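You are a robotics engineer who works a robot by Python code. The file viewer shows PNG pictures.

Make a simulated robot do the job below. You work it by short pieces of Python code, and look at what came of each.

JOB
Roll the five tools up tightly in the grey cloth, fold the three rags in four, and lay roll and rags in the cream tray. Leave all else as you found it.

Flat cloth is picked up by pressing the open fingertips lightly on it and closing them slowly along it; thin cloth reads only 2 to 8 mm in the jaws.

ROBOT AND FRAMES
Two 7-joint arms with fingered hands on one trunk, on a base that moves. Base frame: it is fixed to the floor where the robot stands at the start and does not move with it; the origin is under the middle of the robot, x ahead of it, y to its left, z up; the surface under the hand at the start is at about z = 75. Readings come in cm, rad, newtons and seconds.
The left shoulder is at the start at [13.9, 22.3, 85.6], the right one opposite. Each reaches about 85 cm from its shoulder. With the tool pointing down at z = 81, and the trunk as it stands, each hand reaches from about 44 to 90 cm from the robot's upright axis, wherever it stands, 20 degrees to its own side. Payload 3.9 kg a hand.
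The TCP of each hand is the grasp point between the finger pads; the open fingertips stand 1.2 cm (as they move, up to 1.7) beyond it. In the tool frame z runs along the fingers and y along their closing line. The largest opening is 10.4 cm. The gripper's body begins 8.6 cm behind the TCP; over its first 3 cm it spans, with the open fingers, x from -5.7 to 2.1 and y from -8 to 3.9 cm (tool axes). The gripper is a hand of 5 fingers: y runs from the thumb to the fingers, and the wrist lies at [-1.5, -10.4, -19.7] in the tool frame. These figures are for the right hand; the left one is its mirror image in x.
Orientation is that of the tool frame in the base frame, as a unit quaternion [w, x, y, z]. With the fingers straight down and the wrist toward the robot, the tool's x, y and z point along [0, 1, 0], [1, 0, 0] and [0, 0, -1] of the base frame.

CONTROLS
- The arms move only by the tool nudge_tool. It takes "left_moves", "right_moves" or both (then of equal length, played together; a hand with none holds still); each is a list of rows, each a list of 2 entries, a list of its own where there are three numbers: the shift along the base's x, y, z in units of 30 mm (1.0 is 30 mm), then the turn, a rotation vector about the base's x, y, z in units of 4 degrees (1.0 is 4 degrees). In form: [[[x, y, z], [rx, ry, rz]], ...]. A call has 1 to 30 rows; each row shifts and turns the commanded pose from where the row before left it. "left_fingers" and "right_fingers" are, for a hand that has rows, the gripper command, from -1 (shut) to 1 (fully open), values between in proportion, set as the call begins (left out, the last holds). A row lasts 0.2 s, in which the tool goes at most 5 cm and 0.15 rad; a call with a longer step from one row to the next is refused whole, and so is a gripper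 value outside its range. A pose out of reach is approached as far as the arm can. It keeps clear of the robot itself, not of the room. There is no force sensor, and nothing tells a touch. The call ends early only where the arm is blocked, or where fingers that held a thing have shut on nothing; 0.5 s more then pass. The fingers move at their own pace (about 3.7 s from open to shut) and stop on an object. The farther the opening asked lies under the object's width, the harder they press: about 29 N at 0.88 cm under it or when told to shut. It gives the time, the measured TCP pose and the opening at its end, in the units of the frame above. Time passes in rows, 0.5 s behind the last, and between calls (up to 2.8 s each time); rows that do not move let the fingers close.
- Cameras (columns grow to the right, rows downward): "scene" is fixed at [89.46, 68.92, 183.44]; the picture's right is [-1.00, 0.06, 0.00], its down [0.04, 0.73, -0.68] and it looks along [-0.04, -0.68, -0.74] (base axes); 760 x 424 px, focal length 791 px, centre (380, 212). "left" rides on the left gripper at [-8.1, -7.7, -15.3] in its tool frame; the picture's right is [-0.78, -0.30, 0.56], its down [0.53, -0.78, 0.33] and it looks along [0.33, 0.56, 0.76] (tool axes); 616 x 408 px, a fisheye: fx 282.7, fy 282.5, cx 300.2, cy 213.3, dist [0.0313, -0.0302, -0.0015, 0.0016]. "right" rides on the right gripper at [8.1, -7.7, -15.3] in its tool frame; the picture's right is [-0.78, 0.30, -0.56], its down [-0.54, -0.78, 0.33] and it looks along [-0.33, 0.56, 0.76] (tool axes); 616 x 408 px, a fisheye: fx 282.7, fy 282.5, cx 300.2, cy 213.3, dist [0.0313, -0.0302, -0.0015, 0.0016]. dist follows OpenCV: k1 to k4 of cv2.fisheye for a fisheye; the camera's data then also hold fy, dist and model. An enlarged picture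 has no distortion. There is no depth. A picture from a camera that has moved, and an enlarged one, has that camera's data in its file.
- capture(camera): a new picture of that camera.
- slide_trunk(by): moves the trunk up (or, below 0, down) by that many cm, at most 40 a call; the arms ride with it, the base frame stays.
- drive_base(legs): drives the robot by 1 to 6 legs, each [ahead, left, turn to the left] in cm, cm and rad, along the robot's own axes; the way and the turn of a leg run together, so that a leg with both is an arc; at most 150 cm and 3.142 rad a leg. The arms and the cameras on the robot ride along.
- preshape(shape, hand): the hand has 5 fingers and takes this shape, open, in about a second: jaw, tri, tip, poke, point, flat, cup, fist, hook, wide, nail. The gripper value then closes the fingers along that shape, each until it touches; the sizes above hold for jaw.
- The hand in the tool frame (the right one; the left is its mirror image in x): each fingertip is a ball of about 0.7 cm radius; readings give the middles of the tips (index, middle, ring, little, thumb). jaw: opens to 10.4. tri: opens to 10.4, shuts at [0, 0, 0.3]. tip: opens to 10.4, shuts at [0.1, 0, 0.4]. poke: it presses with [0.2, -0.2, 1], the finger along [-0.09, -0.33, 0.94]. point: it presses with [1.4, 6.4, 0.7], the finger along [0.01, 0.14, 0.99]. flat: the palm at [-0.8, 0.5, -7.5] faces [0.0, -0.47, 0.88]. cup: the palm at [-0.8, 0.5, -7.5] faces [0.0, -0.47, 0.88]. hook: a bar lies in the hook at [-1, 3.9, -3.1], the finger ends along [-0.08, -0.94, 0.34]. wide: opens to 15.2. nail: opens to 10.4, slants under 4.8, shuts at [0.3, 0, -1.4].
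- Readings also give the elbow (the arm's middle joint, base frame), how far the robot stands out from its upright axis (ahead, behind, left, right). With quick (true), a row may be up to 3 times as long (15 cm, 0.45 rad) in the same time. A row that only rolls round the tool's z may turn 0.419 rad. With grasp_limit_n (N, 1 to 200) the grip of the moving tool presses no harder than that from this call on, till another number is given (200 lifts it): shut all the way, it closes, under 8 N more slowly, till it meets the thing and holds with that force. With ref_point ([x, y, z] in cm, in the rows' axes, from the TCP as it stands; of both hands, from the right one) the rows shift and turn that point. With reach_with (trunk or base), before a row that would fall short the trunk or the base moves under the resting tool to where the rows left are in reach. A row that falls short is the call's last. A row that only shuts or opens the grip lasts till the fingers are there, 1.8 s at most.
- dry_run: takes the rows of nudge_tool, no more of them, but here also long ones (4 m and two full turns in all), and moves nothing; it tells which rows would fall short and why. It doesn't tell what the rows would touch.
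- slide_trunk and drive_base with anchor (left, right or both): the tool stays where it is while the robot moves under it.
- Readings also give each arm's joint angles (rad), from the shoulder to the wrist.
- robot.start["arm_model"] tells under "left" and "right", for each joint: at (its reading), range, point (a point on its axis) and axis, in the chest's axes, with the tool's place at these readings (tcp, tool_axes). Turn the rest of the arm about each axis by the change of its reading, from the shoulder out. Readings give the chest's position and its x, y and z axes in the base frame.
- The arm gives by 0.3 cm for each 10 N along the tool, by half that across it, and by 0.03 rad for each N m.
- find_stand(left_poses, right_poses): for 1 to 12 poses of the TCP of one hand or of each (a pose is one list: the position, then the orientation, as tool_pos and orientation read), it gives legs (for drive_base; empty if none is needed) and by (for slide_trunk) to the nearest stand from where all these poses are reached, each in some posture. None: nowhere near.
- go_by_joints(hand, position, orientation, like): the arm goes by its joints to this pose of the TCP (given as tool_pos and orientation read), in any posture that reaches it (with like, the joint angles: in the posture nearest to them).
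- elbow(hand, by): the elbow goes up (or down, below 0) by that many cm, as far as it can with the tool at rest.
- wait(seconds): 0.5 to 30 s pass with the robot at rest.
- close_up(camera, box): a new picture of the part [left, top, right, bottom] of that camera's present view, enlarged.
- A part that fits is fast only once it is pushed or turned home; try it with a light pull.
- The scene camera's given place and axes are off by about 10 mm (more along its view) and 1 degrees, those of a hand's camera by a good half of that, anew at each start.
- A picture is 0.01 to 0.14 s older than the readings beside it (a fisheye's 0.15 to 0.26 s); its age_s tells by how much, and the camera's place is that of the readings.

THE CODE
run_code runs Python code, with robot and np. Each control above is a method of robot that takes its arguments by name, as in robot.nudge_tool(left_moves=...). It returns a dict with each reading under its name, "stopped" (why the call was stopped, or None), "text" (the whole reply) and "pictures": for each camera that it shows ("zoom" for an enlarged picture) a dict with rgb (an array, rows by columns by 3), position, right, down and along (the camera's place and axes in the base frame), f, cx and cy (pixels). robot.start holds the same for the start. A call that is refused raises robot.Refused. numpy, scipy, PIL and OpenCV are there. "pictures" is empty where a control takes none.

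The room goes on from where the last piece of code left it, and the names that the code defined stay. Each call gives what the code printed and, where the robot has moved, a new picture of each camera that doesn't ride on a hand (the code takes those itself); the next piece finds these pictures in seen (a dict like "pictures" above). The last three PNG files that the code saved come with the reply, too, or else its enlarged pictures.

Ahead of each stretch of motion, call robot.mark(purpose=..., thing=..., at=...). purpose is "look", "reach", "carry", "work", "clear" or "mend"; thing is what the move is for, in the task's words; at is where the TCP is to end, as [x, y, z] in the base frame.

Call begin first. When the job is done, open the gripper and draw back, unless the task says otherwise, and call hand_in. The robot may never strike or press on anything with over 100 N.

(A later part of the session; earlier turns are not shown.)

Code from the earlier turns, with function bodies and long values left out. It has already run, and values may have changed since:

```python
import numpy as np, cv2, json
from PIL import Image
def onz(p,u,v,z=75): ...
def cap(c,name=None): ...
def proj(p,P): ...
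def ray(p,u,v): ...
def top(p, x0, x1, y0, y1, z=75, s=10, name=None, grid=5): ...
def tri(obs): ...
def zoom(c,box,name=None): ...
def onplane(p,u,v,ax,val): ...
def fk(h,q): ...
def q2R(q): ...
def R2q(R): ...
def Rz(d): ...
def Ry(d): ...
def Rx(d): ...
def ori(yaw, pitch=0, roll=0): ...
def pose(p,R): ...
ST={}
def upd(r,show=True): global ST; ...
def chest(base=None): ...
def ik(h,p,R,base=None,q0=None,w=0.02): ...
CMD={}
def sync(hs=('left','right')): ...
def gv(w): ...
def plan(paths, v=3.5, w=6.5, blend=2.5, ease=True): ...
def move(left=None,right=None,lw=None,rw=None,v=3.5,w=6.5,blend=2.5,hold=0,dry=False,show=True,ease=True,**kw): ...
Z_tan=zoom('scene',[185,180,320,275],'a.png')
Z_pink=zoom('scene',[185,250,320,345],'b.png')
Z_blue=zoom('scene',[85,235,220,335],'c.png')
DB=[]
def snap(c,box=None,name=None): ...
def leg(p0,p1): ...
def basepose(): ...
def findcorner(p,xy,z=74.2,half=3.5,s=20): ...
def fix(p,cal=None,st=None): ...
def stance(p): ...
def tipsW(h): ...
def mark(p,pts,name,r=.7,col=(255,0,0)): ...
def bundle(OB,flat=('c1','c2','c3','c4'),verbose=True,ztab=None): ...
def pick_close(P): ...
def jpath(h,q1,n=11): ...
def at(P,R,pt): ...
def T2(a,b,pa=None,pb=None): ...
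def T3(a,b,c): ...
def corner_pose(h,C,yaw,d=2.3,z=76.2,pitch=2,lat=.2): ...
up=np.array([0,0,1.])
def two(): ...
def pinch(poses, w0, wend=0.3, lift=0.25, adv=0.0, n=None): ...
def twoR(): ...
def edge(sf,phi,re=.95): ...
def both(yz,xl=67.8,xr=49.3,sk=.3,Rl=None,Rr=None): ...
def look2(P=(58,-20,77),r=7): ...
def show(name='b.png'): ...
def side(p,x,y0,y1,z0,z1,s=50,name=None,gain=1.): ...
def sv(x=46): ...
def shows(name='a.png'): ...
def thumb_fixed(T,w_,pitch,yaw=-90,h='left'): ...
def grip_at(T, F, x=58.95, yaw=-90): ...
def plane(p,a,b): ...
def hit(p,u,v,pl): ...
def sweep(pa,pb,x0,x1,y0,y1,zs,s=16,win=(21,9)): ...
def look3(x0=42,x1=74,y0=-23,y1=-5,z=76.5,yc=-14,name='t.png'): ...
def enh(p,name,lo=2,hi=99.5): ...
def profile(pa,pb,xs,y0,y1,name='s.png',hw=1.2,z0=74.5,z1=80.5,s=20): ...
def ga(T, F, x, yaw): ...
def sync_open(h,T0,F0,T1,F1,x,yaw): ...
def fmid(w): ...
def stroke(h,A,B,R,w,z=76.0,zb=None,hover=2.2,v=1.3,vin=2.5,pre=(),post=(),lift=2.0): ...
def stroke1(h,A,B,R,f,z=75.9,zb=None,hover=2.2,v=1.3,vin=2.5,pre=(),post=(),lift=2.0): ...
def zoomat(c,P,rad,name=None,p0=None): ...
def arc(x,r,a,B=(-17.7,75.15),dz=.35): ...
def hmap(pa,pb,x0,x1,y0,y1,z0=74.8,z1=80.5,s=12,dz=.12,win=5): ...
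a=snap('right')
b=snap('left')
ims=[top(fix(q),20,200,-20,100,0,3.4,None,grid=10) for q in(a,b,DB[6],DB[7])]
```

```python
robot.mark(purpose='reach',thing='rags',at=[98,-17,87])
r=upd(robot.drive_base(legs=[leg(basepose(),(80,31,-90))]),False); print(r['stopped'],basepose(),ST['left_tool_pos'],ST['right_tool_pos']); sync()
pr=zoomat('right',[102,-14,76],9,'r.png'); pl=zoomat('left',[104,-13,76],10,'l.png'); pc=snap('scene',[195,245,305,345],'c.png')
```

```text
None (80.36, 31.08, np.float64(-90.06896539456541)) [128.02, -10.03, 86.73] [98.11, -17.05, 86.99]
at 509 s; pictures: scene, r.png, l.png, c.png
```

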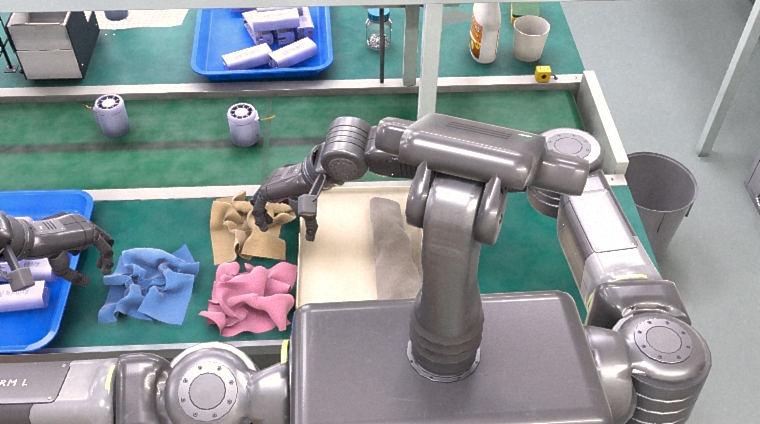

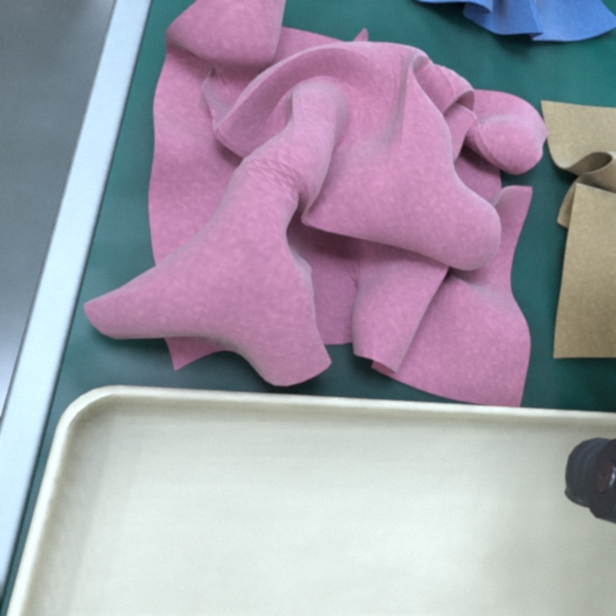

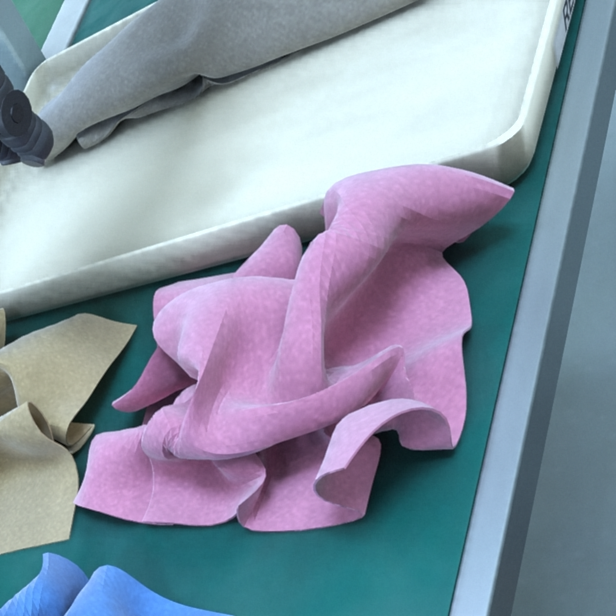

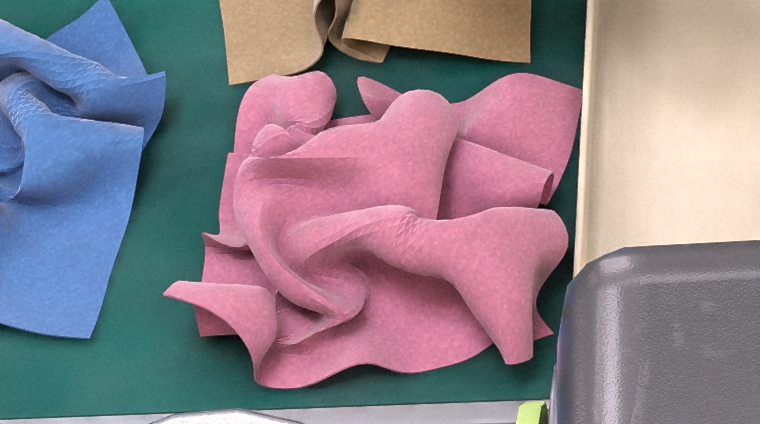

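```python
A,Bq,C=fix(pl),fix(pr),fix(pc)
for n,l,r_,c in [('tan corner',(137,325),(554,358),(531,62)),('near right',None,(175,369),(553,335)),('near left',(363,517),None,(199,336)),('hump',(156,290),(529,335),(522,74)),('tube',None,(374,363),(549,200)),('lobe tip',(514,190),(85,305),(518,362)),('far left',(76,505),None,(238,122))]:
    v=[(P,*q) for P,q in((A,l),(Bq,r_),(C,c)) if q]; print(n,tri(v))
print(onz(C,582,88,75.3),onz(C,575,180,77.4),onz(Bq,500,407,77.4))
Image.fromarray(np.hstack([top(fix(q),95,107,-23,-11,75.8,36,None,grid=1) for q in(pc,pr)])).save('t.png')
```

```text
tan corner (array([ 99.6 , -20.55,  74.76]), [0.05, 0.07, 0.03])
near right (array([98.58, -6.85, 74.7 ]), [0.04, 0.04])
near left (array([112.19,  -7.33,  75.12]), [0.01, 0.01])
hump (array([ 99.92, -18.4 ,  76.7 ]), [0.05, 0.19, 0.17])
tube (array([ 98.83, -12.92,  75.39]), [0.14, 0.14])
lobe tip (array([99.89, -4.28, 76.62]), [0.08, 0.15, 0.19])
far left (array([111.43, -18.14,  75.99]), [0.81, 0.81])
[ 97.41 -18.59  75.3 ] [ 97.52 -12.28  77.4 ] [ 97.23 -17.    77.4 ]
at 509 s; pictures: t.png
```

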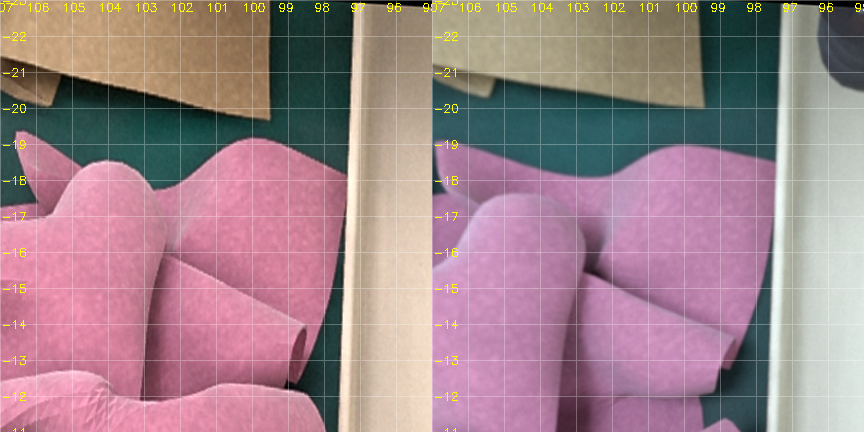

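```python
robot.mark(purpose='reach',thing='rags',at=[100.4,-17.5,76.15])
R1=ori(-22,-3,0)
move(right=[((100.3,-17.5,80),R1),((100.4,-17.5,76.15),R1)],v=[2.2,1],dry=True)
move(right=[((100.3,-17.5,80),R1),((100.4,-17.5,76.15),R1)],v=[1.6,1],blend=.5,rw=2.8,grasp_limit_n=12)
print(tipsW('right').round(2))
pr=zoomat('right',[100.5,-17,76],5,'a.png')
pinch({'right':0},2.8,wend=.2,lift=.2)
robot.mark(purpose='carry',thing='rags',at=[101.5,-17,82])
move(right=[((101.5,-17,82),ori(-22,3,0))],v=1.5)
pr=zoomat('right',[102,-14,78],8,'r.png'); pl=zoomat('left',[104,-13,78],10,'l.png')
```

```text
dry 9 every row is in reach
right fingertips at the last pose, as now bent (base frame): [[104.2, -18.0, 75.5], [103.6, -19.7, 75.6], [99.1, -19.5, 81.7], [98.4, -20.7, 82.4], [96.6, -15.9, 76.1]]
t 510.9 right [100.39, -17.5, 76.31] err [-0.01  0.    0.16] [ 0.1 -0.1  0.1] w 2.68 q [ 1.3 -0.1 -1.6  1.   1.3 -0.8  0. ] el [63.8, -2.7, 102.2]
[[102.61 -17.46  75.81]
 [102.   -19.13  75.74]
 [ 99.12 -19.7   81.89]
 [ 98.55 -20.7   82.52]
 [ 98.33 -16.75  76.11]]
right [100.36, -17.49, 76.38] 0.0 [[1.02, 0.35, 0.43], [-0.83, 0.27, 0.43], [-2.46, -0.5, -6.48], [-3.73, -0.64, -6.98], [0.03, -0.91, 0.38]] None
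t 515.5 right [101.44, -16.96, 82.0] err [-0.06  0.04  0.  ] [-0.  -0.1  0.1] w 0.0 q [ 1.4 -0.1 -1.6  1.2  1.3 -0.8  0.1] el [61.6, -3.7, 104.4]
at 516 s; pictures: scene, a.png, r.png, l.png
```

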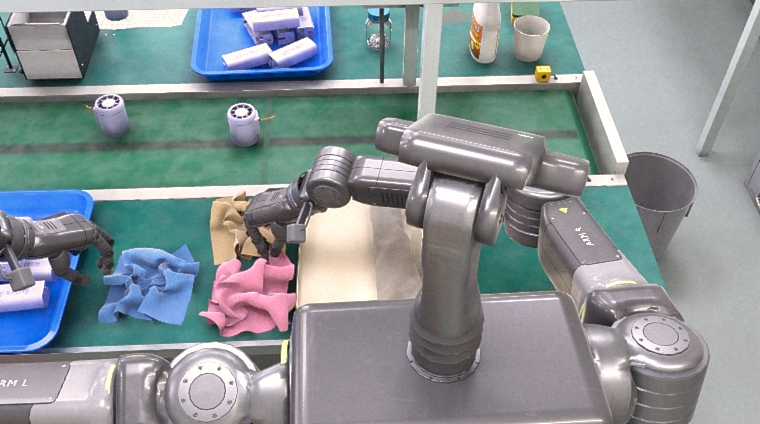

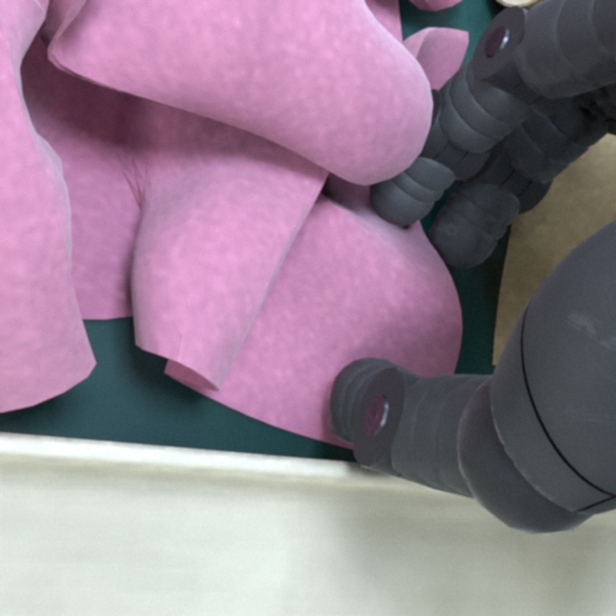

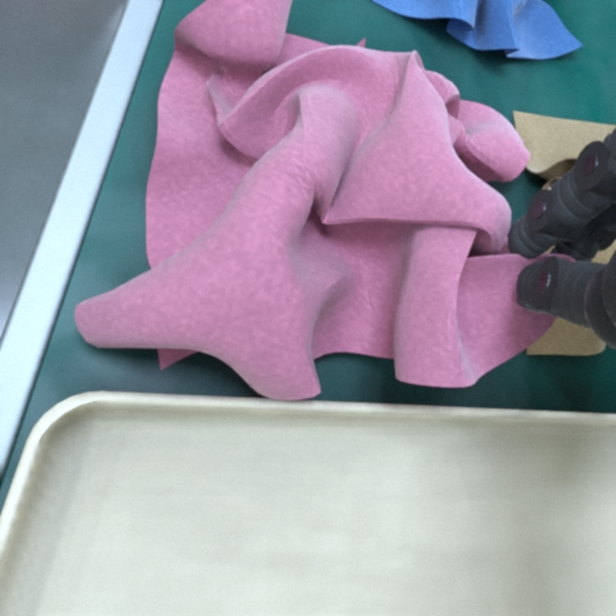

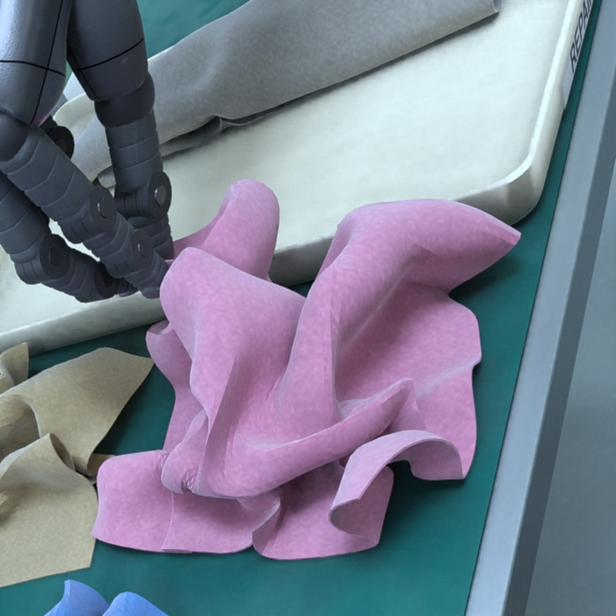

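```python
robot.mark(purpose='carry',thing='rags',at=[101,-14,99])
Rr=[((101,-14,99),ori(-20,25,0))]
move(right=Rr,dry=True)
move(right=Rr,v=2.5)
pr=zoomat('right',[103,-13,84],11,'r.png'); pl=snap('left',None,'l.png'); pc=snap('scene',[180,150,340,345],'c.png')
```

```text
dry 6 every row is in reach
right fingertips at the last pose, as now bent (base frame): [[101.7, -13.2, 98.8], [101.1, -14.9, 98.7], [97.1, -15.2, 104.8], [96.4, -16.3, 105.1], [100.4, -13.8, 98.3]]
t 517.6 right [100.9, -14.01, 99.07] err [-0.1  -0.01  0.07] [-0.1 -0.   0. ] w 0.0 q [ 1.5  0.2 -1.4  1.7  1.1 -0.7  0.4] el [53.8, -4.3, 108.2]
at 518 s; pictures: scene, r.png, l.png, c.png
```

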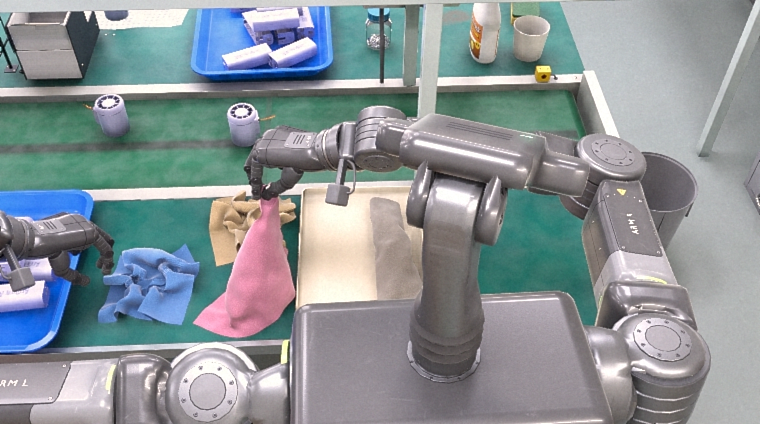

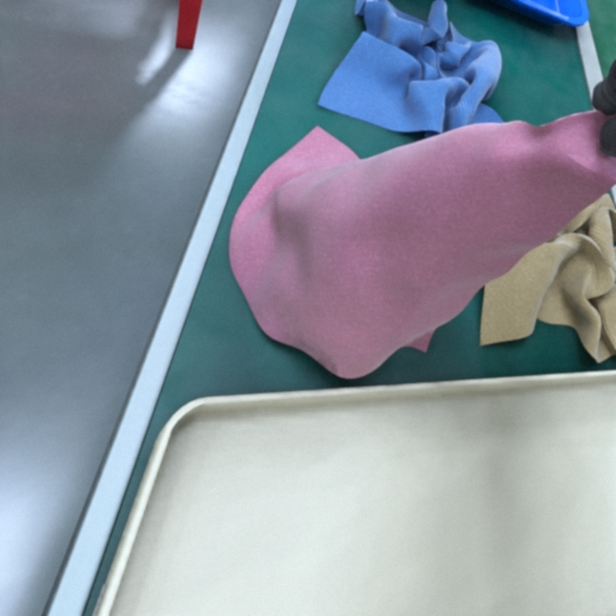

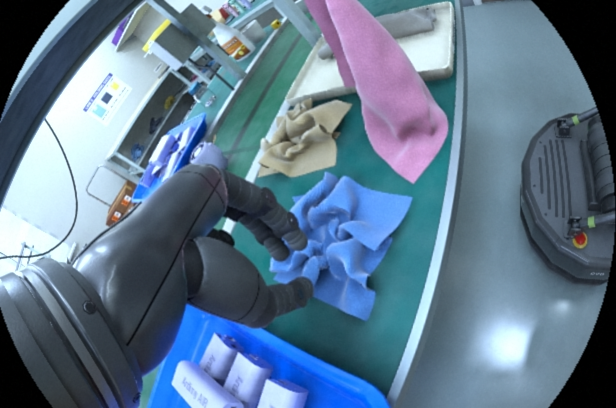

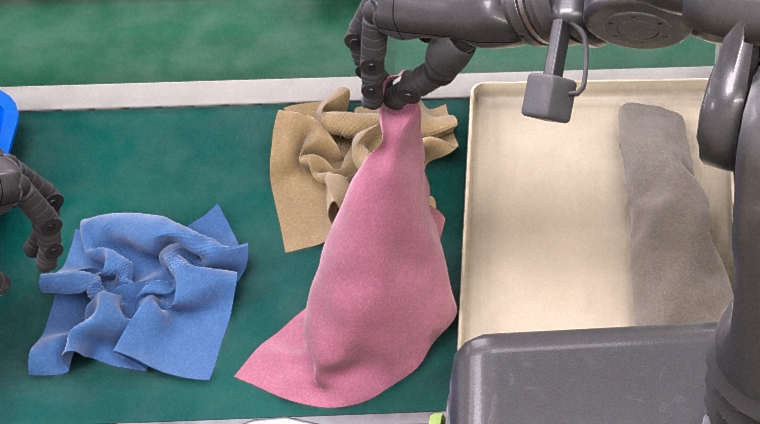

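```python
pl=snap('left',[290,0,470,190],'l.png'); pr2=zoomat('right',[101,-17,79],5,'r.png'); pc2=snap('scene',[225,215,305,295],'c.png')
```

```text
at 519 s; pictures: l.png, r.png, c.png
```

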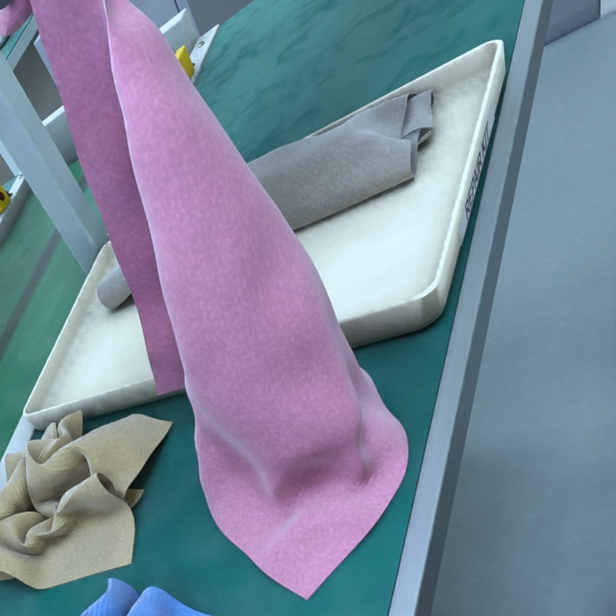

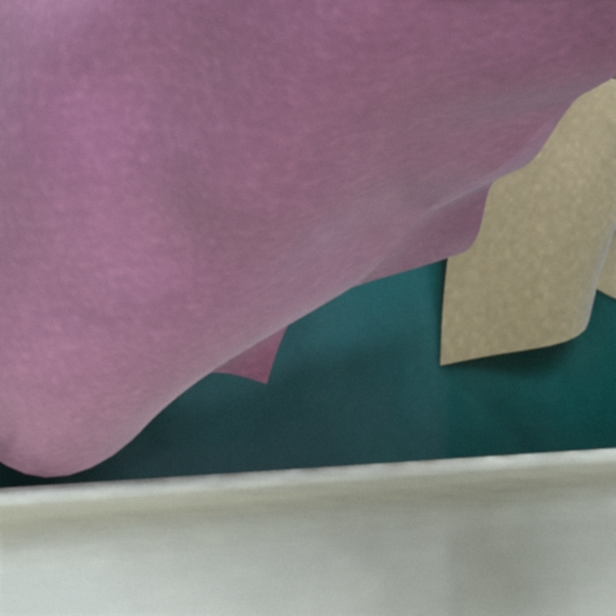

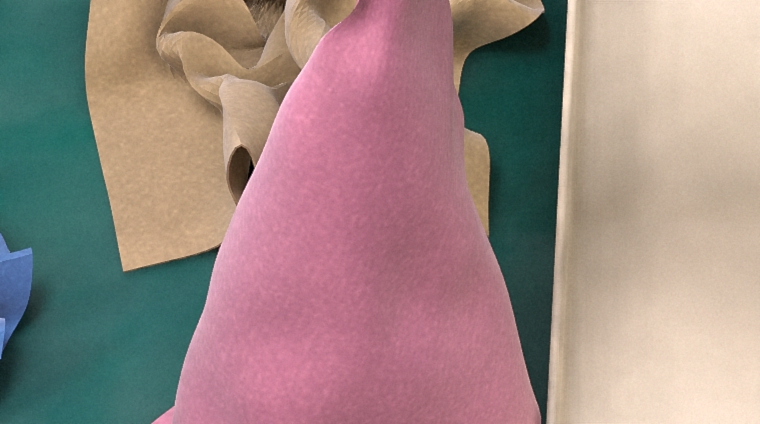

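```python
D0=onz(fix(pl),308,598,75.15); print(D0,onz(fix(pl),215,510,75.3),onz(fix(pl),400,480,75.3))
robot.mark(purpose='reach',thing='rags',at=[112.4,-7.6,76.1])
L=[((120,-8.5,85.5),ori(-158,5,0)),((113.6,-7.5,81),ori(-169,2,0))]
move(left=L,dry=True)
move(left=L,lw=4.0,v=2.5)
pl=zoomat('left',[112,-8,75.5],6,'l.png'); pc=snap('scene',[175,280,265,350]); pr=zoomat('right',[112,-8,75.5],6)
Image.fromarray(np.hstack([top(fix(q),105,119,-15,-2,75.15,28,None,grid=1) for q in(pc,pl,pr)])).save('t.png')
```

```text
[114.6   -7.83  75.15] [108.41 -14.51  75.3 ] [108.14  -4.71  75.3 ]
dry 7 every row is in reach
left fingertips at the last pose, as now bent (base frame): [[111.8, -6.9, 80.7], [112.0, -8.6, 80.8], [114.9, -9.7, 86.7], [115.2, -10.8, 87.3], [115.2, -7.1, 80.7]]
t 521.3 left [113.56, -7.46, 81.02] err [-0.04  0.04  0.02] [-0.1  0.1 -0.1] w 4.03 q [ 1.9  1.4 -2.2  1.8 -0.9  0.9  1.8] el [134.2, 19.3, 112.9]
at 521 s; pictures: scene, l.png, t.png
```

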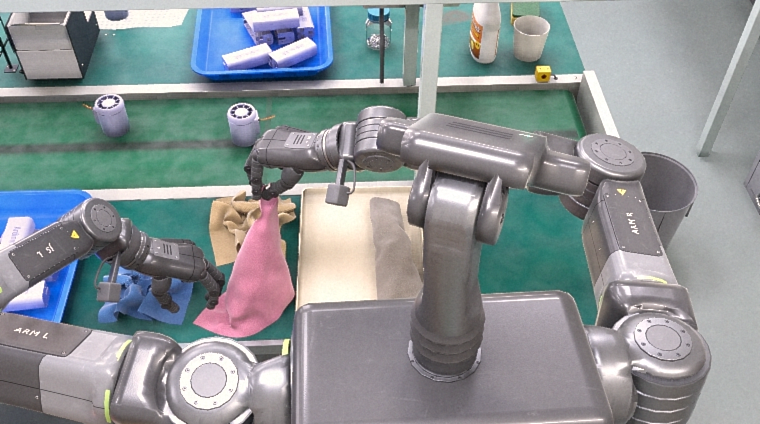

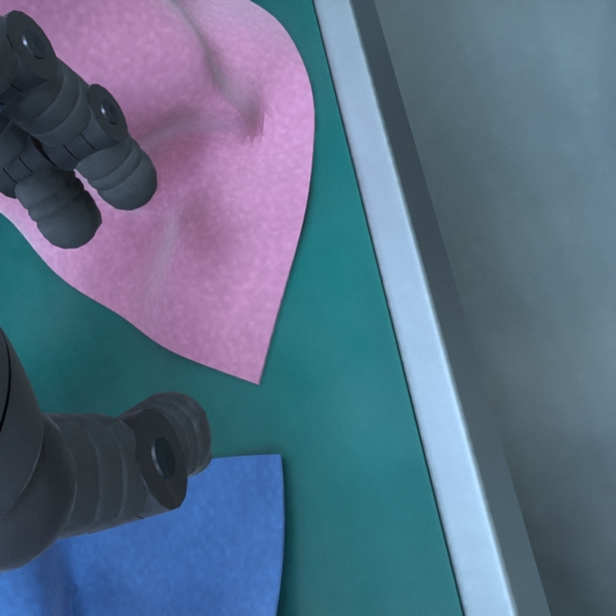

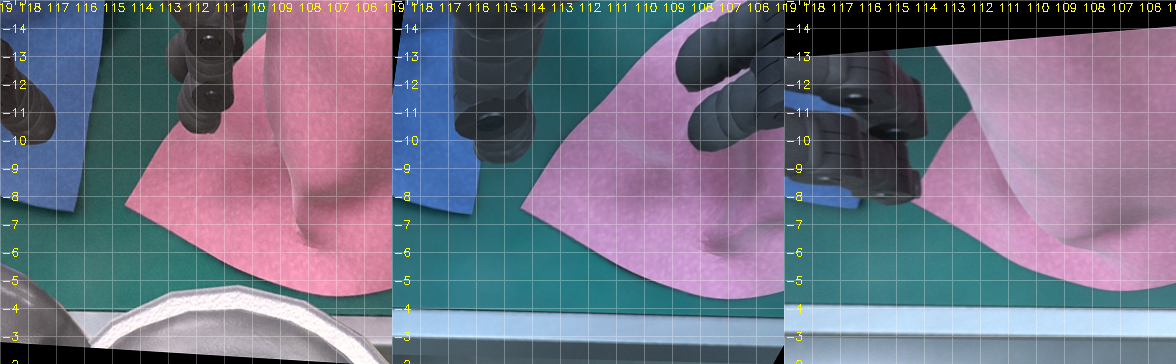

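```python
P,R=corner_pose('left',(114.45,-7.6),-166,d=3.15,z=76.1,pitch=1.5,lat=0)
move(left=[(P+[.6,.15,2],R),(P,R)],v=[1.6,.9],blend=.5,lw=3.7)
print(tipsW('left').round(2))
pinch({'left':0},3.7,wend=.2,lift=.2)
robot.mark(purpose='work',thing='rags',at=[113,-9,81])
move(left=[((113,-9,81),None)],v=1.5)
pl=zoomat('left',[111,-9,78],7,'l.png'); pc=snap('scene',[175,230,305,350],'c.png')
```

```text
t 522.9 left [111.37, -8.36, 76.24] err [-0.02  0.    0.14] [-0.  -0.1  0.1] w 3.83 q [ 1.7  1.3 -2.2  1.8 -0.9  0.7  1.8] el [133.3, 16.3, 111.7]
[[108.65  -8.09  75.95]
 [109.03  -9.79  75.91]
 [112.82 -10.48  81.71]
 [113.18 -11.72  82.31]
 [113.86  -7.75  75.94]]
left [111.37, -8.39, 76.38] 0.0 [[-0.82, -0.03, 0.29], [0.63, -0.01, 0.43], [2.5, -0.45, -6.63], [3.7, -0.63, -7.11], [-0.01, -0.61, 0.36]] None
t 528.6 left [112.99, -9.02, 81.04] err [-0.01 -0.02  0.04] [-0.  -0.1  0.1] w 0.0 q [ 1.8  1.3 -2.1  1.8 -0.9  0.8  1.9] el [133.9, 18.2, 112.6]
at 529 s; pictures: scene, l.png, c.png
```

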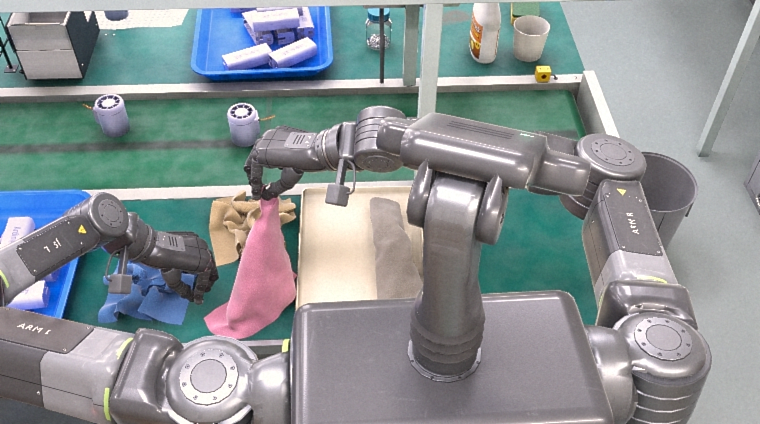

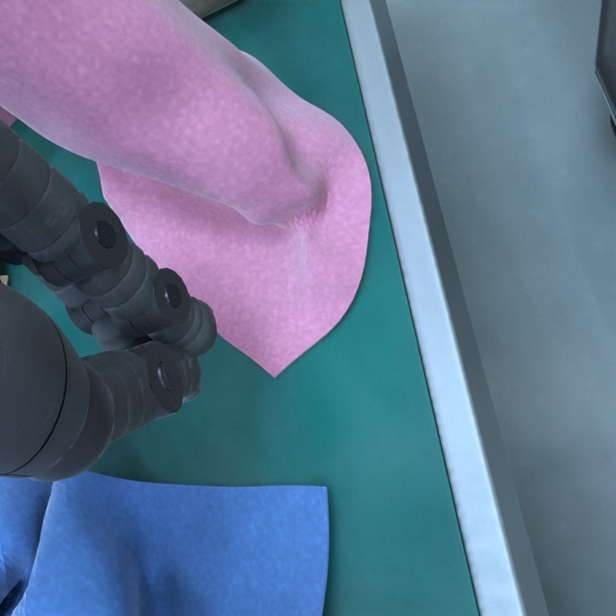

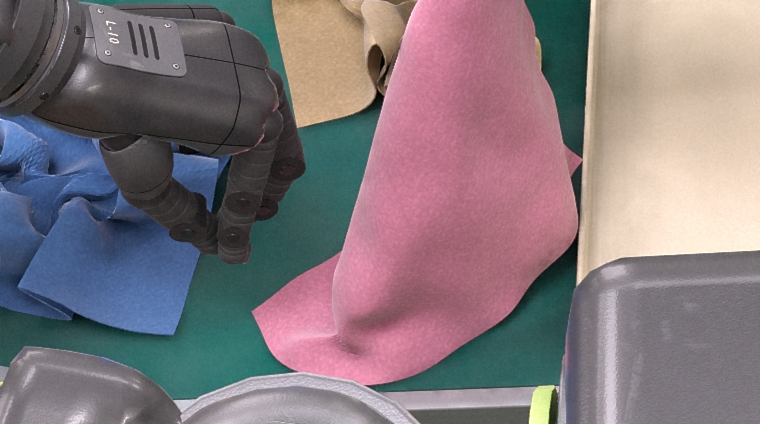

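```python
robot.mark(purpose='mend',thing='rags',at=[109.3,-8.6,75.95])
move(left=[((112,-8.6,80),ori(-175,.3,0))],right=[((96.5,-14.5,96.5),None)],lw=4.6,v=1.0,hold=3)
pl=zoomat('left',[110,-8,75.5],6,'l.png'); pc=snap('scene',[175,280,265,350])
Image.fromarray(np.hstack([top(fix(q),102,116,-16,-2,75.15,32,None,grid=1) for q in(pc,pl)])).save('t.png')
```

```text
t 531.2 left [111.92, -8.59, 80.0] err [-0.08  0.01  0.  ] [-0.1 -0.2 -0.2] w 4.61 q [ 1.8  1.3 -2.1  1.7 -0.9  0.9  1.7] el [133.3, 16.2, 112.5]
t 531.2 right [96.45, -14.48, 96.48] err [-0.05  0.02 -0.02] [-0.1 -0.   0. ] w 0.0 q [ 1.5  0.3 -1.4  1.8  1.1 -0.6  0.3] el [49.6, -3.2, 106.6]
at 531 s; pictures: scene, l.png, t.png
```

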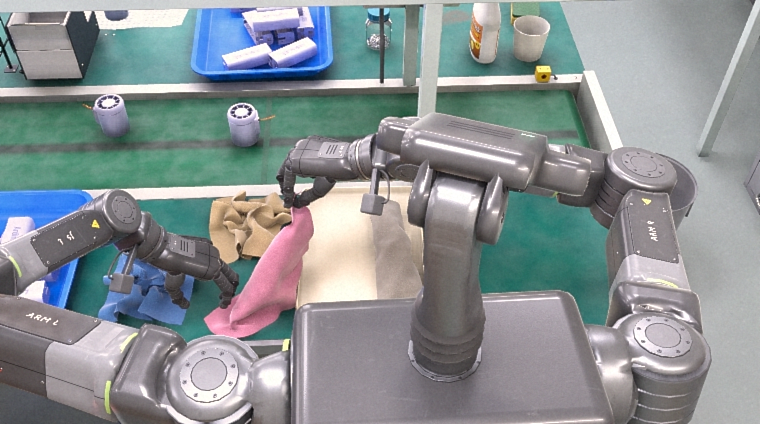

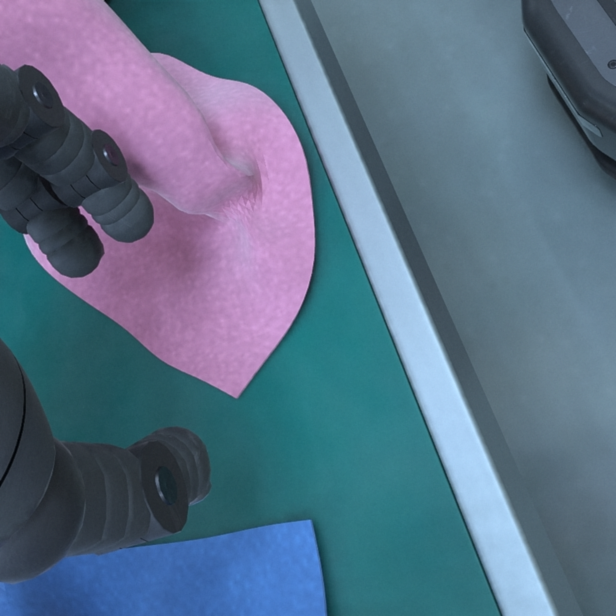

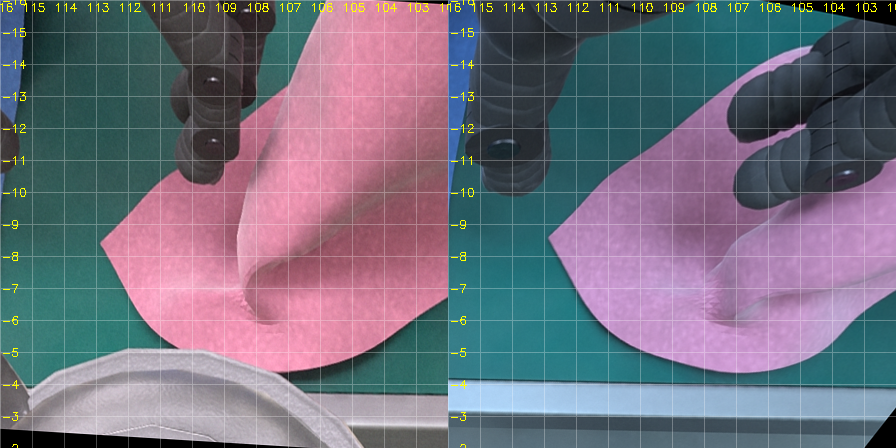

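```python
def pinch(poses,w0,wend=.2,lift=.15,adv=0.,n=None):
    n=n or max(2,int(round((w0-.8)/2.8/.2)))
    a={}
    for h in poses:
        u=CMD[h][1][:,1].copy(); u[2]=0; u/=np.linalg.norm(u); ad=adv[h] if isinstance(adv,dict) else adv
        rows=[[(u*ad/n/3).tolist(),[0,0,0]]]*n+[[[0,0,0],[0,0,0]]]+[[[0,0,lift/3],[0,0,0]]]+[[[0,0,0],[0,0,0]]]
        a[h+'_moves']=rows; a[h+'_fingers']=gv(wend); CMD[h]=(CMD[h][0]+u*ad+lift*up,CMD[h][1])
    r=upd(robot.nudge_tool(**a),False)
    for h in poses:
        f=np.array(ST[h+'_fingertips']); print(h,ST[h+'_tool_pos'],'w',ST[h+'_grip_width'],'gaps',(f[:2,1]-f[4,1]).round(2),r['stopped'])
P,R=corner_pose('left',(112.85,-8.5),-158,d=3.4,z=75.93,pitch=0,lat=0)
move(left=[(P+[1.0,.3,2],R),(P,R)],v=[1.6,.9],blend=.5,lw=4.2)
print(tipsW('left').round(2))
pl=zoomat('left',[110,-9,76],4,'a.png')
pinch({'left':0},4.2)
pl=zoomat('left',[110,-9,76],4,'b.png')
```

```text
t 532.9 left [109.67, -9.76, 76.21] err [-0.03  0.01  0.28] [-0.3 -0.1  0.2] w 4.31 q [ 1.7  1.2 -2.2  1.8 -1.   0.6  2.1] el [132.9, 15.3, 111.8]
[[106.71  -9.93  75.85]
 [107.57 -11.59  75.85]
 [111.33 -11.85  81.67]
 [111.77 -12.84  82.38]
 [112.41  -8.66  75.84]]
left [109.61, -9.81, 76.18] w 0.09 gaps [1.53 0.92] None
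at 537 s; pictures: scene, a.png, b.png
```

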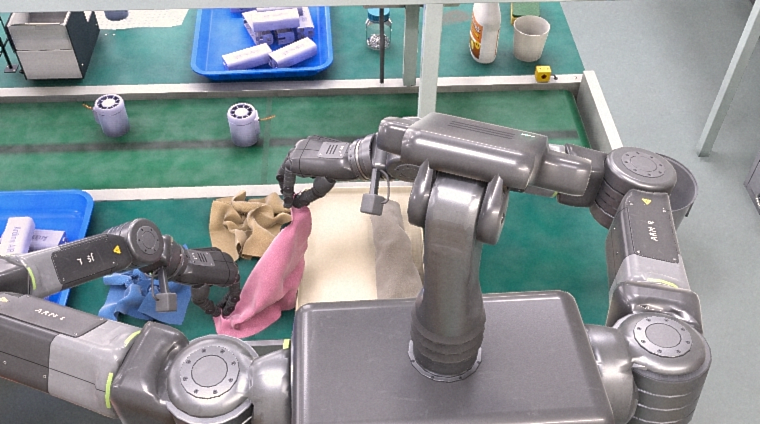

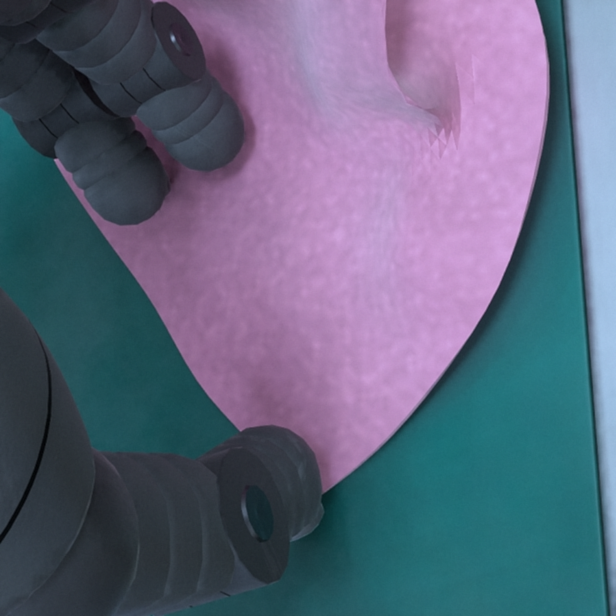

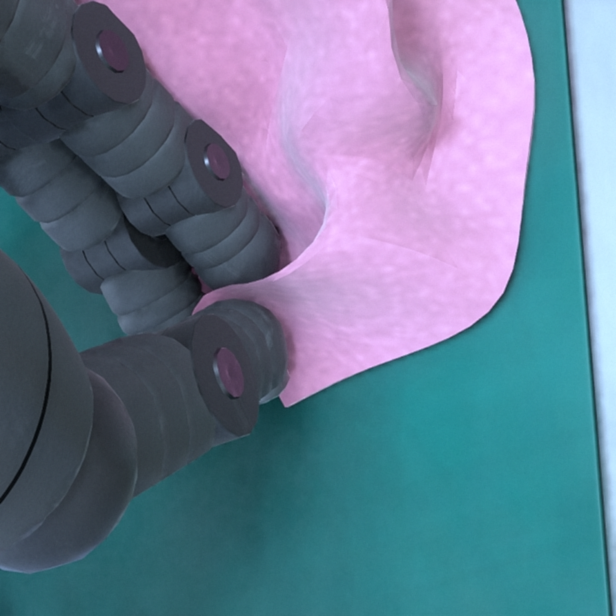

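```python
robot.mark(purpose='carry',thing='rags',at=[100,-12,98])
L=[((110,-10,84),ori(-160,4,0)),((108,-11,93),ori(-165,15,0)),((100,-12,98.5),ori(-168,22,0))]
Rr=[((95,-14.5,97),None),((87,-13,98.5),ori(-16,22,0)),((77,-12,98.5),ori(-12,22,0))]
L2=L+[((70,-10,97),ori(-168,22,0))]; R2=Rr+[((46,-10,97),ori(-12,22,0))]
move(left=L2,right=R2,v=2.5,dry=True)
move(left=L,right=Rr,v=[1.6,2.5,2.5])
pl=snap('left',None,'l.png'); pr=snap('right',None,'r.png')
```

```text
dry 25 every row is in reach
left fingertips at the last pose, as now bent (base frame): [[69.3, -9.2, 96.8], [70.1, -10.7, 96.7], [73.2, -11.7, 102.9], [73.7, -12.9, 103.3], [70.7, -9.4, 96.4]]
right fingertips at the last pose, as now bent (base frame): [[46.6, -9.0, 96.7], [46.3, -10.8, 96.7], [42.7, -11.8, 102.9], [42.1, -12.9, 103.2], [45.3, -9.8, 96.2]]
t 540.8 left [99.87, -11.98, 98.53] err [-0.13  0.02  0.03] [ 0.1 -0.1  0.1] w 0.04 q [ 1.9  1.2 -1.9  1.9 -0.6  0.8  2. ] el [133.0, 15.8, 115.0]
t 540.8 right [76.94, -12.01, 98.46] err [-0.06 -0.01 -0.04] [-0.2 -0.2 -0.1] w 0.0 q [ 1.4  0.9 -1.3  2.   1.8 -0.8 -0.4] el [34.3, 5.8, 107.7]
at 541 s; pictures: scene, l.png, r.png
```

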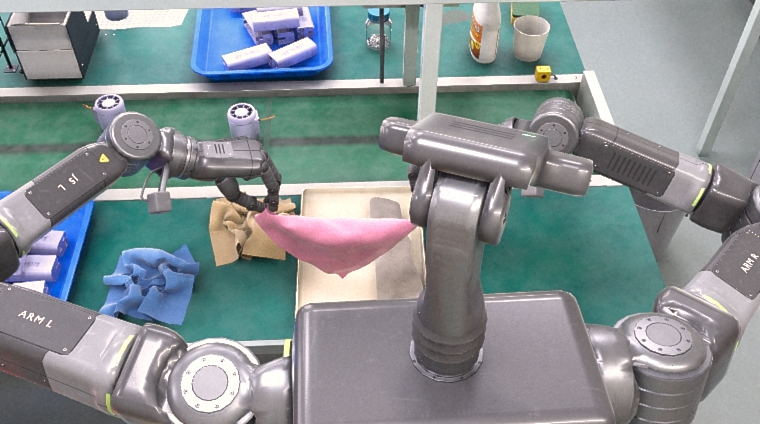

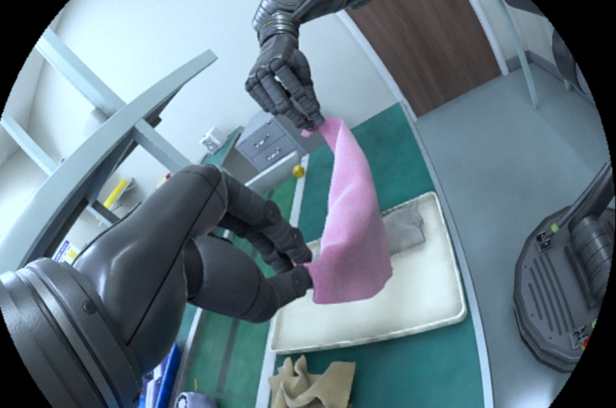

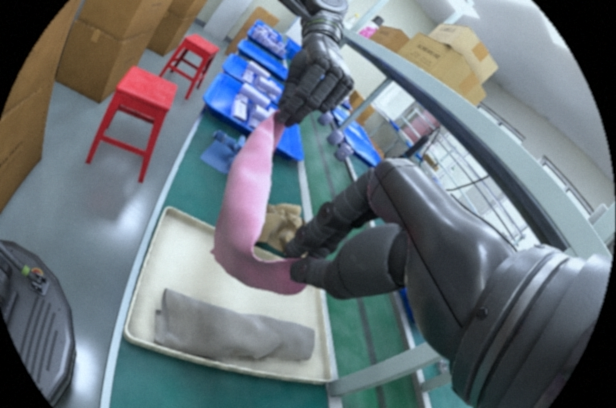

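```python
robot.mark(purpose='carry',thing='rags',at=[69,-1,93])
L=[((76,-7,98.5),ori(-168,22,0)),((69,-1,95),ori(-168,22,0)),((69,-1,90.5),ori(-168,22,0))]
Rr=[((51.3,-7,98.5),ori(-12,22,0)),((44,-1,95),ori(-12,22,0)),((44,-1,90.5),ori(-12,22,0))]
L2=[((69,-8,86),ori(-168,18,0)),((69,-16,80.5),ori(-168,14,0)),((69,-25,77.6),ori(-168,10,0))]
R2=[((44,-8,86),ori(-12,18,0)),((44,-16,80.5),ori(-12,14,0)),((44,-25,77.6),ori(-12,10,0))]
move(left=L+L2,right=Rr+R2,v=2.5,dry=True)
move(left=L,right=Rr,v=[2.8,2.2,1.6])
pl=snap('left',None,'l.png'); pr=snap('right',None,'r.png')
```

```text
dry 29 every row is in reach
left fingertips at the last pose, as now bent (base frame): [[68.4, -24.2, 77.4], [69.3, -25.7, 77.3], [71.0, -27.0, 84.0], [71.4, -28.2, 84.5], [69.9, -24.4, 77.3]]
right fingertips at the last pose, as now bent (base frame): [[44.5, -24.0, 77.2], [44.1, -25.8, 77.2], [41.9, -27.1, 84.0], [41.4, -28.2, 84.4], [43.2, -24.8, 77.0]]
t 545.9 left [68.89, -0.93, 90.6] err [-0.11  0.07  0.1 ] [-0.  -0.1  0.2] w 0.04 q [ 2.1  0.2 -2.3  2.2 -0.3 -0.4  2.2] el [108.6, -1.7, 125.1]
t 545.9 right [43.96, -1.02, 90.56] err [-0.04 -0.02  0.06] [ 0.1 -0.1  0.2] w 0.0 q [ 1.1  1.7 -1.3  1.8  2.7 -1.1 -1.7] el [25.3, 29.9, 114.0]
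at 546 s; pictures: scene, l.png, r.png
```

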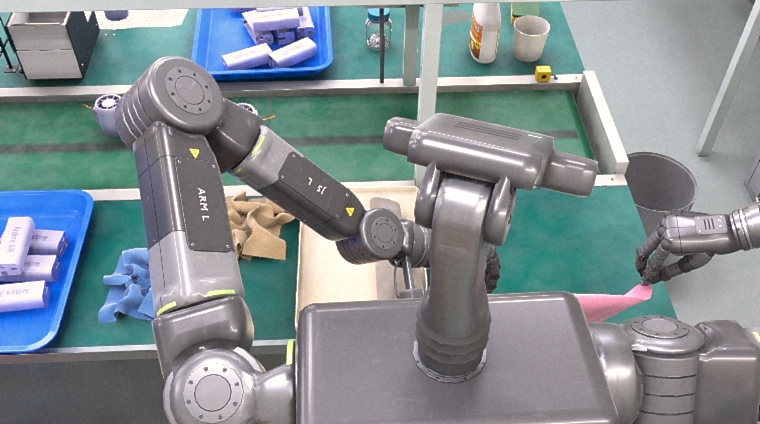

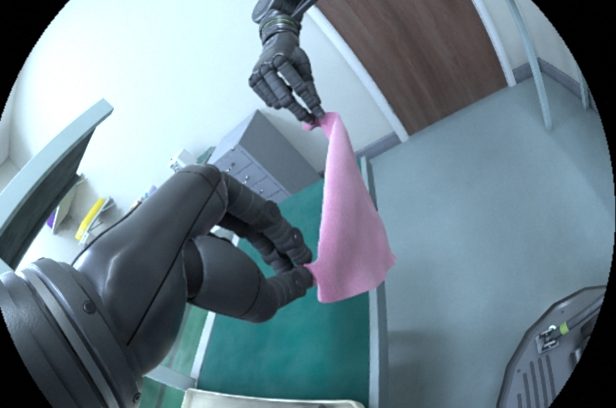

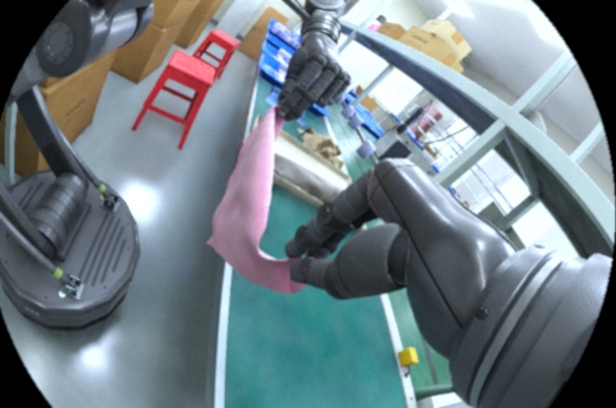

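```python
ap=tri([(fix(pl),395,260),(fix(pr),208,242)]); print(ap)
robot.mark(purpose='work',thing='rags',at=[69,-25,77.6])
L2=[((69.3,-2,87.5),ori(-168,20,0)),((69.5,-9,83),ori(-168,18,0)),((69.5,-17,79.5),ori(-168,14,0)),((69.5,-25,77.6),ori(-168,10,0))]
R2=[((43.7,-2,87.5),ori(-12,20,0)),((43.5,-9,83),ori(-12,18,0)),((43.5,-17,79.5),ori(-12,14,0)),((43.5,-25,77.6),ori(-12,10,0))]
move(left=L2,right=R2,v=2.0,dry=True)
move(left=L2,right=R2,v=2.0)
pl=zoomat('left',[56,-16,75.5],13,'l.png'); pr=zoomat('right',[56,-16,75.5],13,'r.png')
Image.fromarray(np.hstack([top(fix(q),38,74,-32,0,75.3,16,None,grid=2) for q in(pl,pr)])).save('t.png')
```

```text
(array([57.85,  0.04, 72.68]), [0.12, 0.12])
dry 16 every row is in reach
left fingertips at the last pose, as now bent (base frame): [[68.9, -24.2, 77.4], [69.7, -25.7, 77.3], [71.5, -27.0, 84.0], [71.8, -28.2, 84.5], [70.4, -24.4, 77.3]]
right fingertips at the last pose, as now bent (base frame): [[44.0, -24.1, 77.2], [43.6, -25.8, 77.2], [41.4, -27.1, 84.0], [40.9, -28.2, 84.4], [42.6, -24.8, 77.0]]
t 549.8 left [69.41, -24.95, 77.62] err [-0.09  0.05  0.02] [-0.2 -0.2  0.2] w 0.06 q [ 1.6  0.1 -2.1  1.  -0.5  0.5  2. ] el [102.9, -4.8, 109.2]
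t 549.8 right [43.35, -25.04, 77.59] err [-0.15 -0.04 -0.01] [ 0.1  0.  -0.1] w 0.0 q [ 1.3  0.8 -1.3  0.7  2.3 -1.4 -1.7] el [36.1, 5.2, 103.2]
at 550 s; pictures: scene, l.png, r.png, t.png
```

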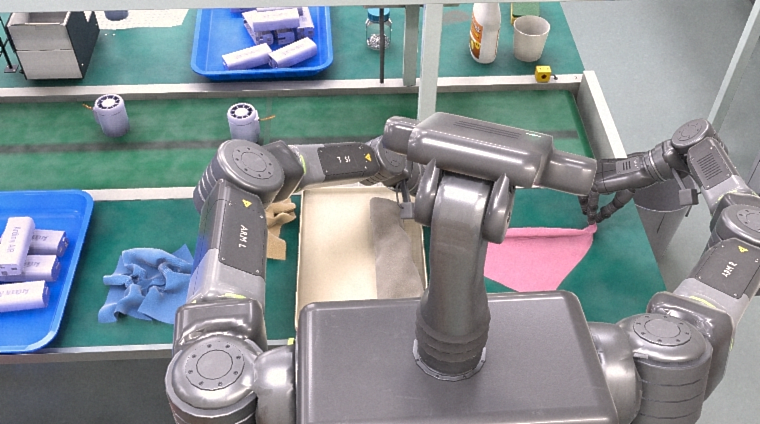

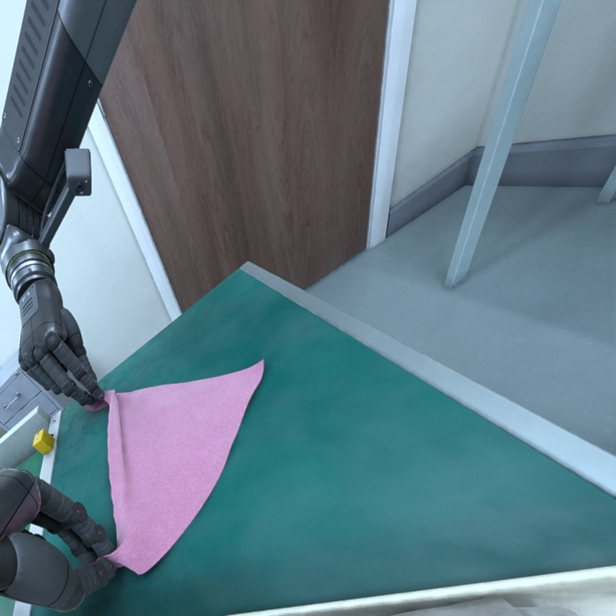

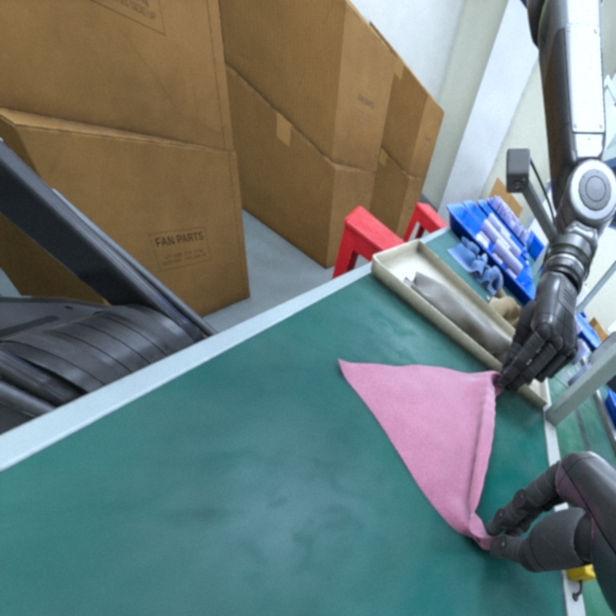

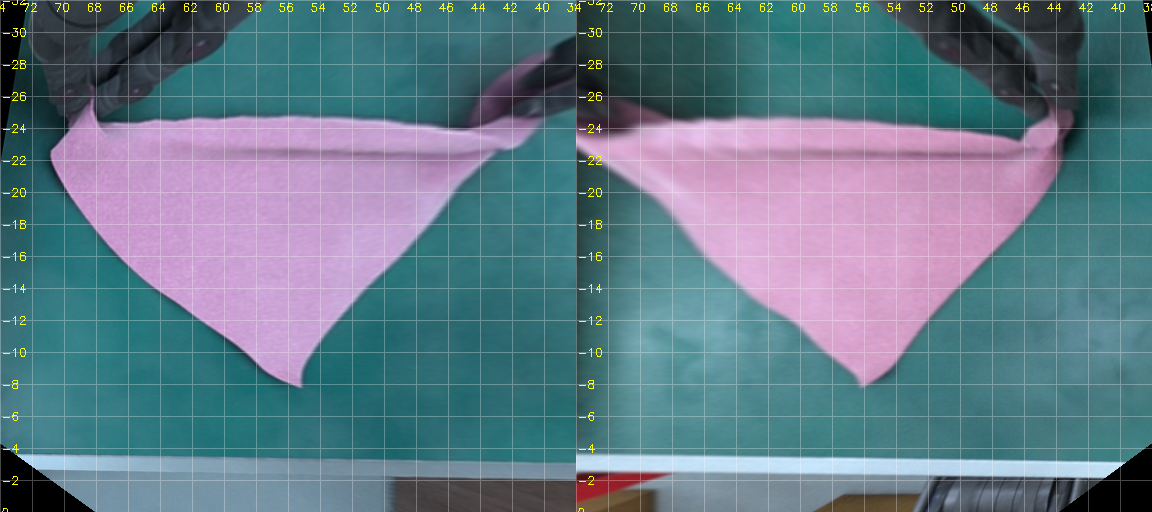

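```python
robot.mark(purpose='reach',thing='rags',at=[57.3,-10.9,76])
move(right=[((43.3,-25,78.2),None)],rw=2.2,v=.25,hold=1,show=False)
R1=ori(-48,.3,0); P=np.array([55.5,-8.75,75.97])+2.8*(Rz(-48)@[1,0,0])
move(right=[((44,-24,81.5),None),(P+[-1,1,4],R1)],v=[1.5,2.8],dry=True)
move(right=[((44,-24,81.5),None),(P+[-1,1,4],R1)],v=[1.5,2.8],rw=4.2)
pl=zoomat('left',[56,-11,75.5],6); pr=zoomat('right',[56,-11,75.5],6,'r.png')
Image.fromarray(np.hstack([top(fix(q),50,64,-17,-4,75.3,32,None,grid=1) for q in(pl,pr)])).save('t.png'); print(P)
```

```text
dry 11 every row is in reach
right fingertips at the last pose, as now bent (base frame): [[58.2, -10.5, 79.5], [56.8, -11.7, 79.5], [54.0, -10.9, 85.5], [53.1, -11.6, 86.1], [55.0, -8.4, 79.6]]
t 555.0 right [56.27, -9.78, 79.95] err [-0.1   0.05 -0.02] [-0.2 -0.1 -0.1] w 3.89 q [ 1.4  1.3 -1.7  2.1  1.1 -0.6  0.2] el [27.2, 17.2, 108.6]
[ 57.37 -10.83  75.97]
at 555 s; pictures: scene, r.png, t.png
```

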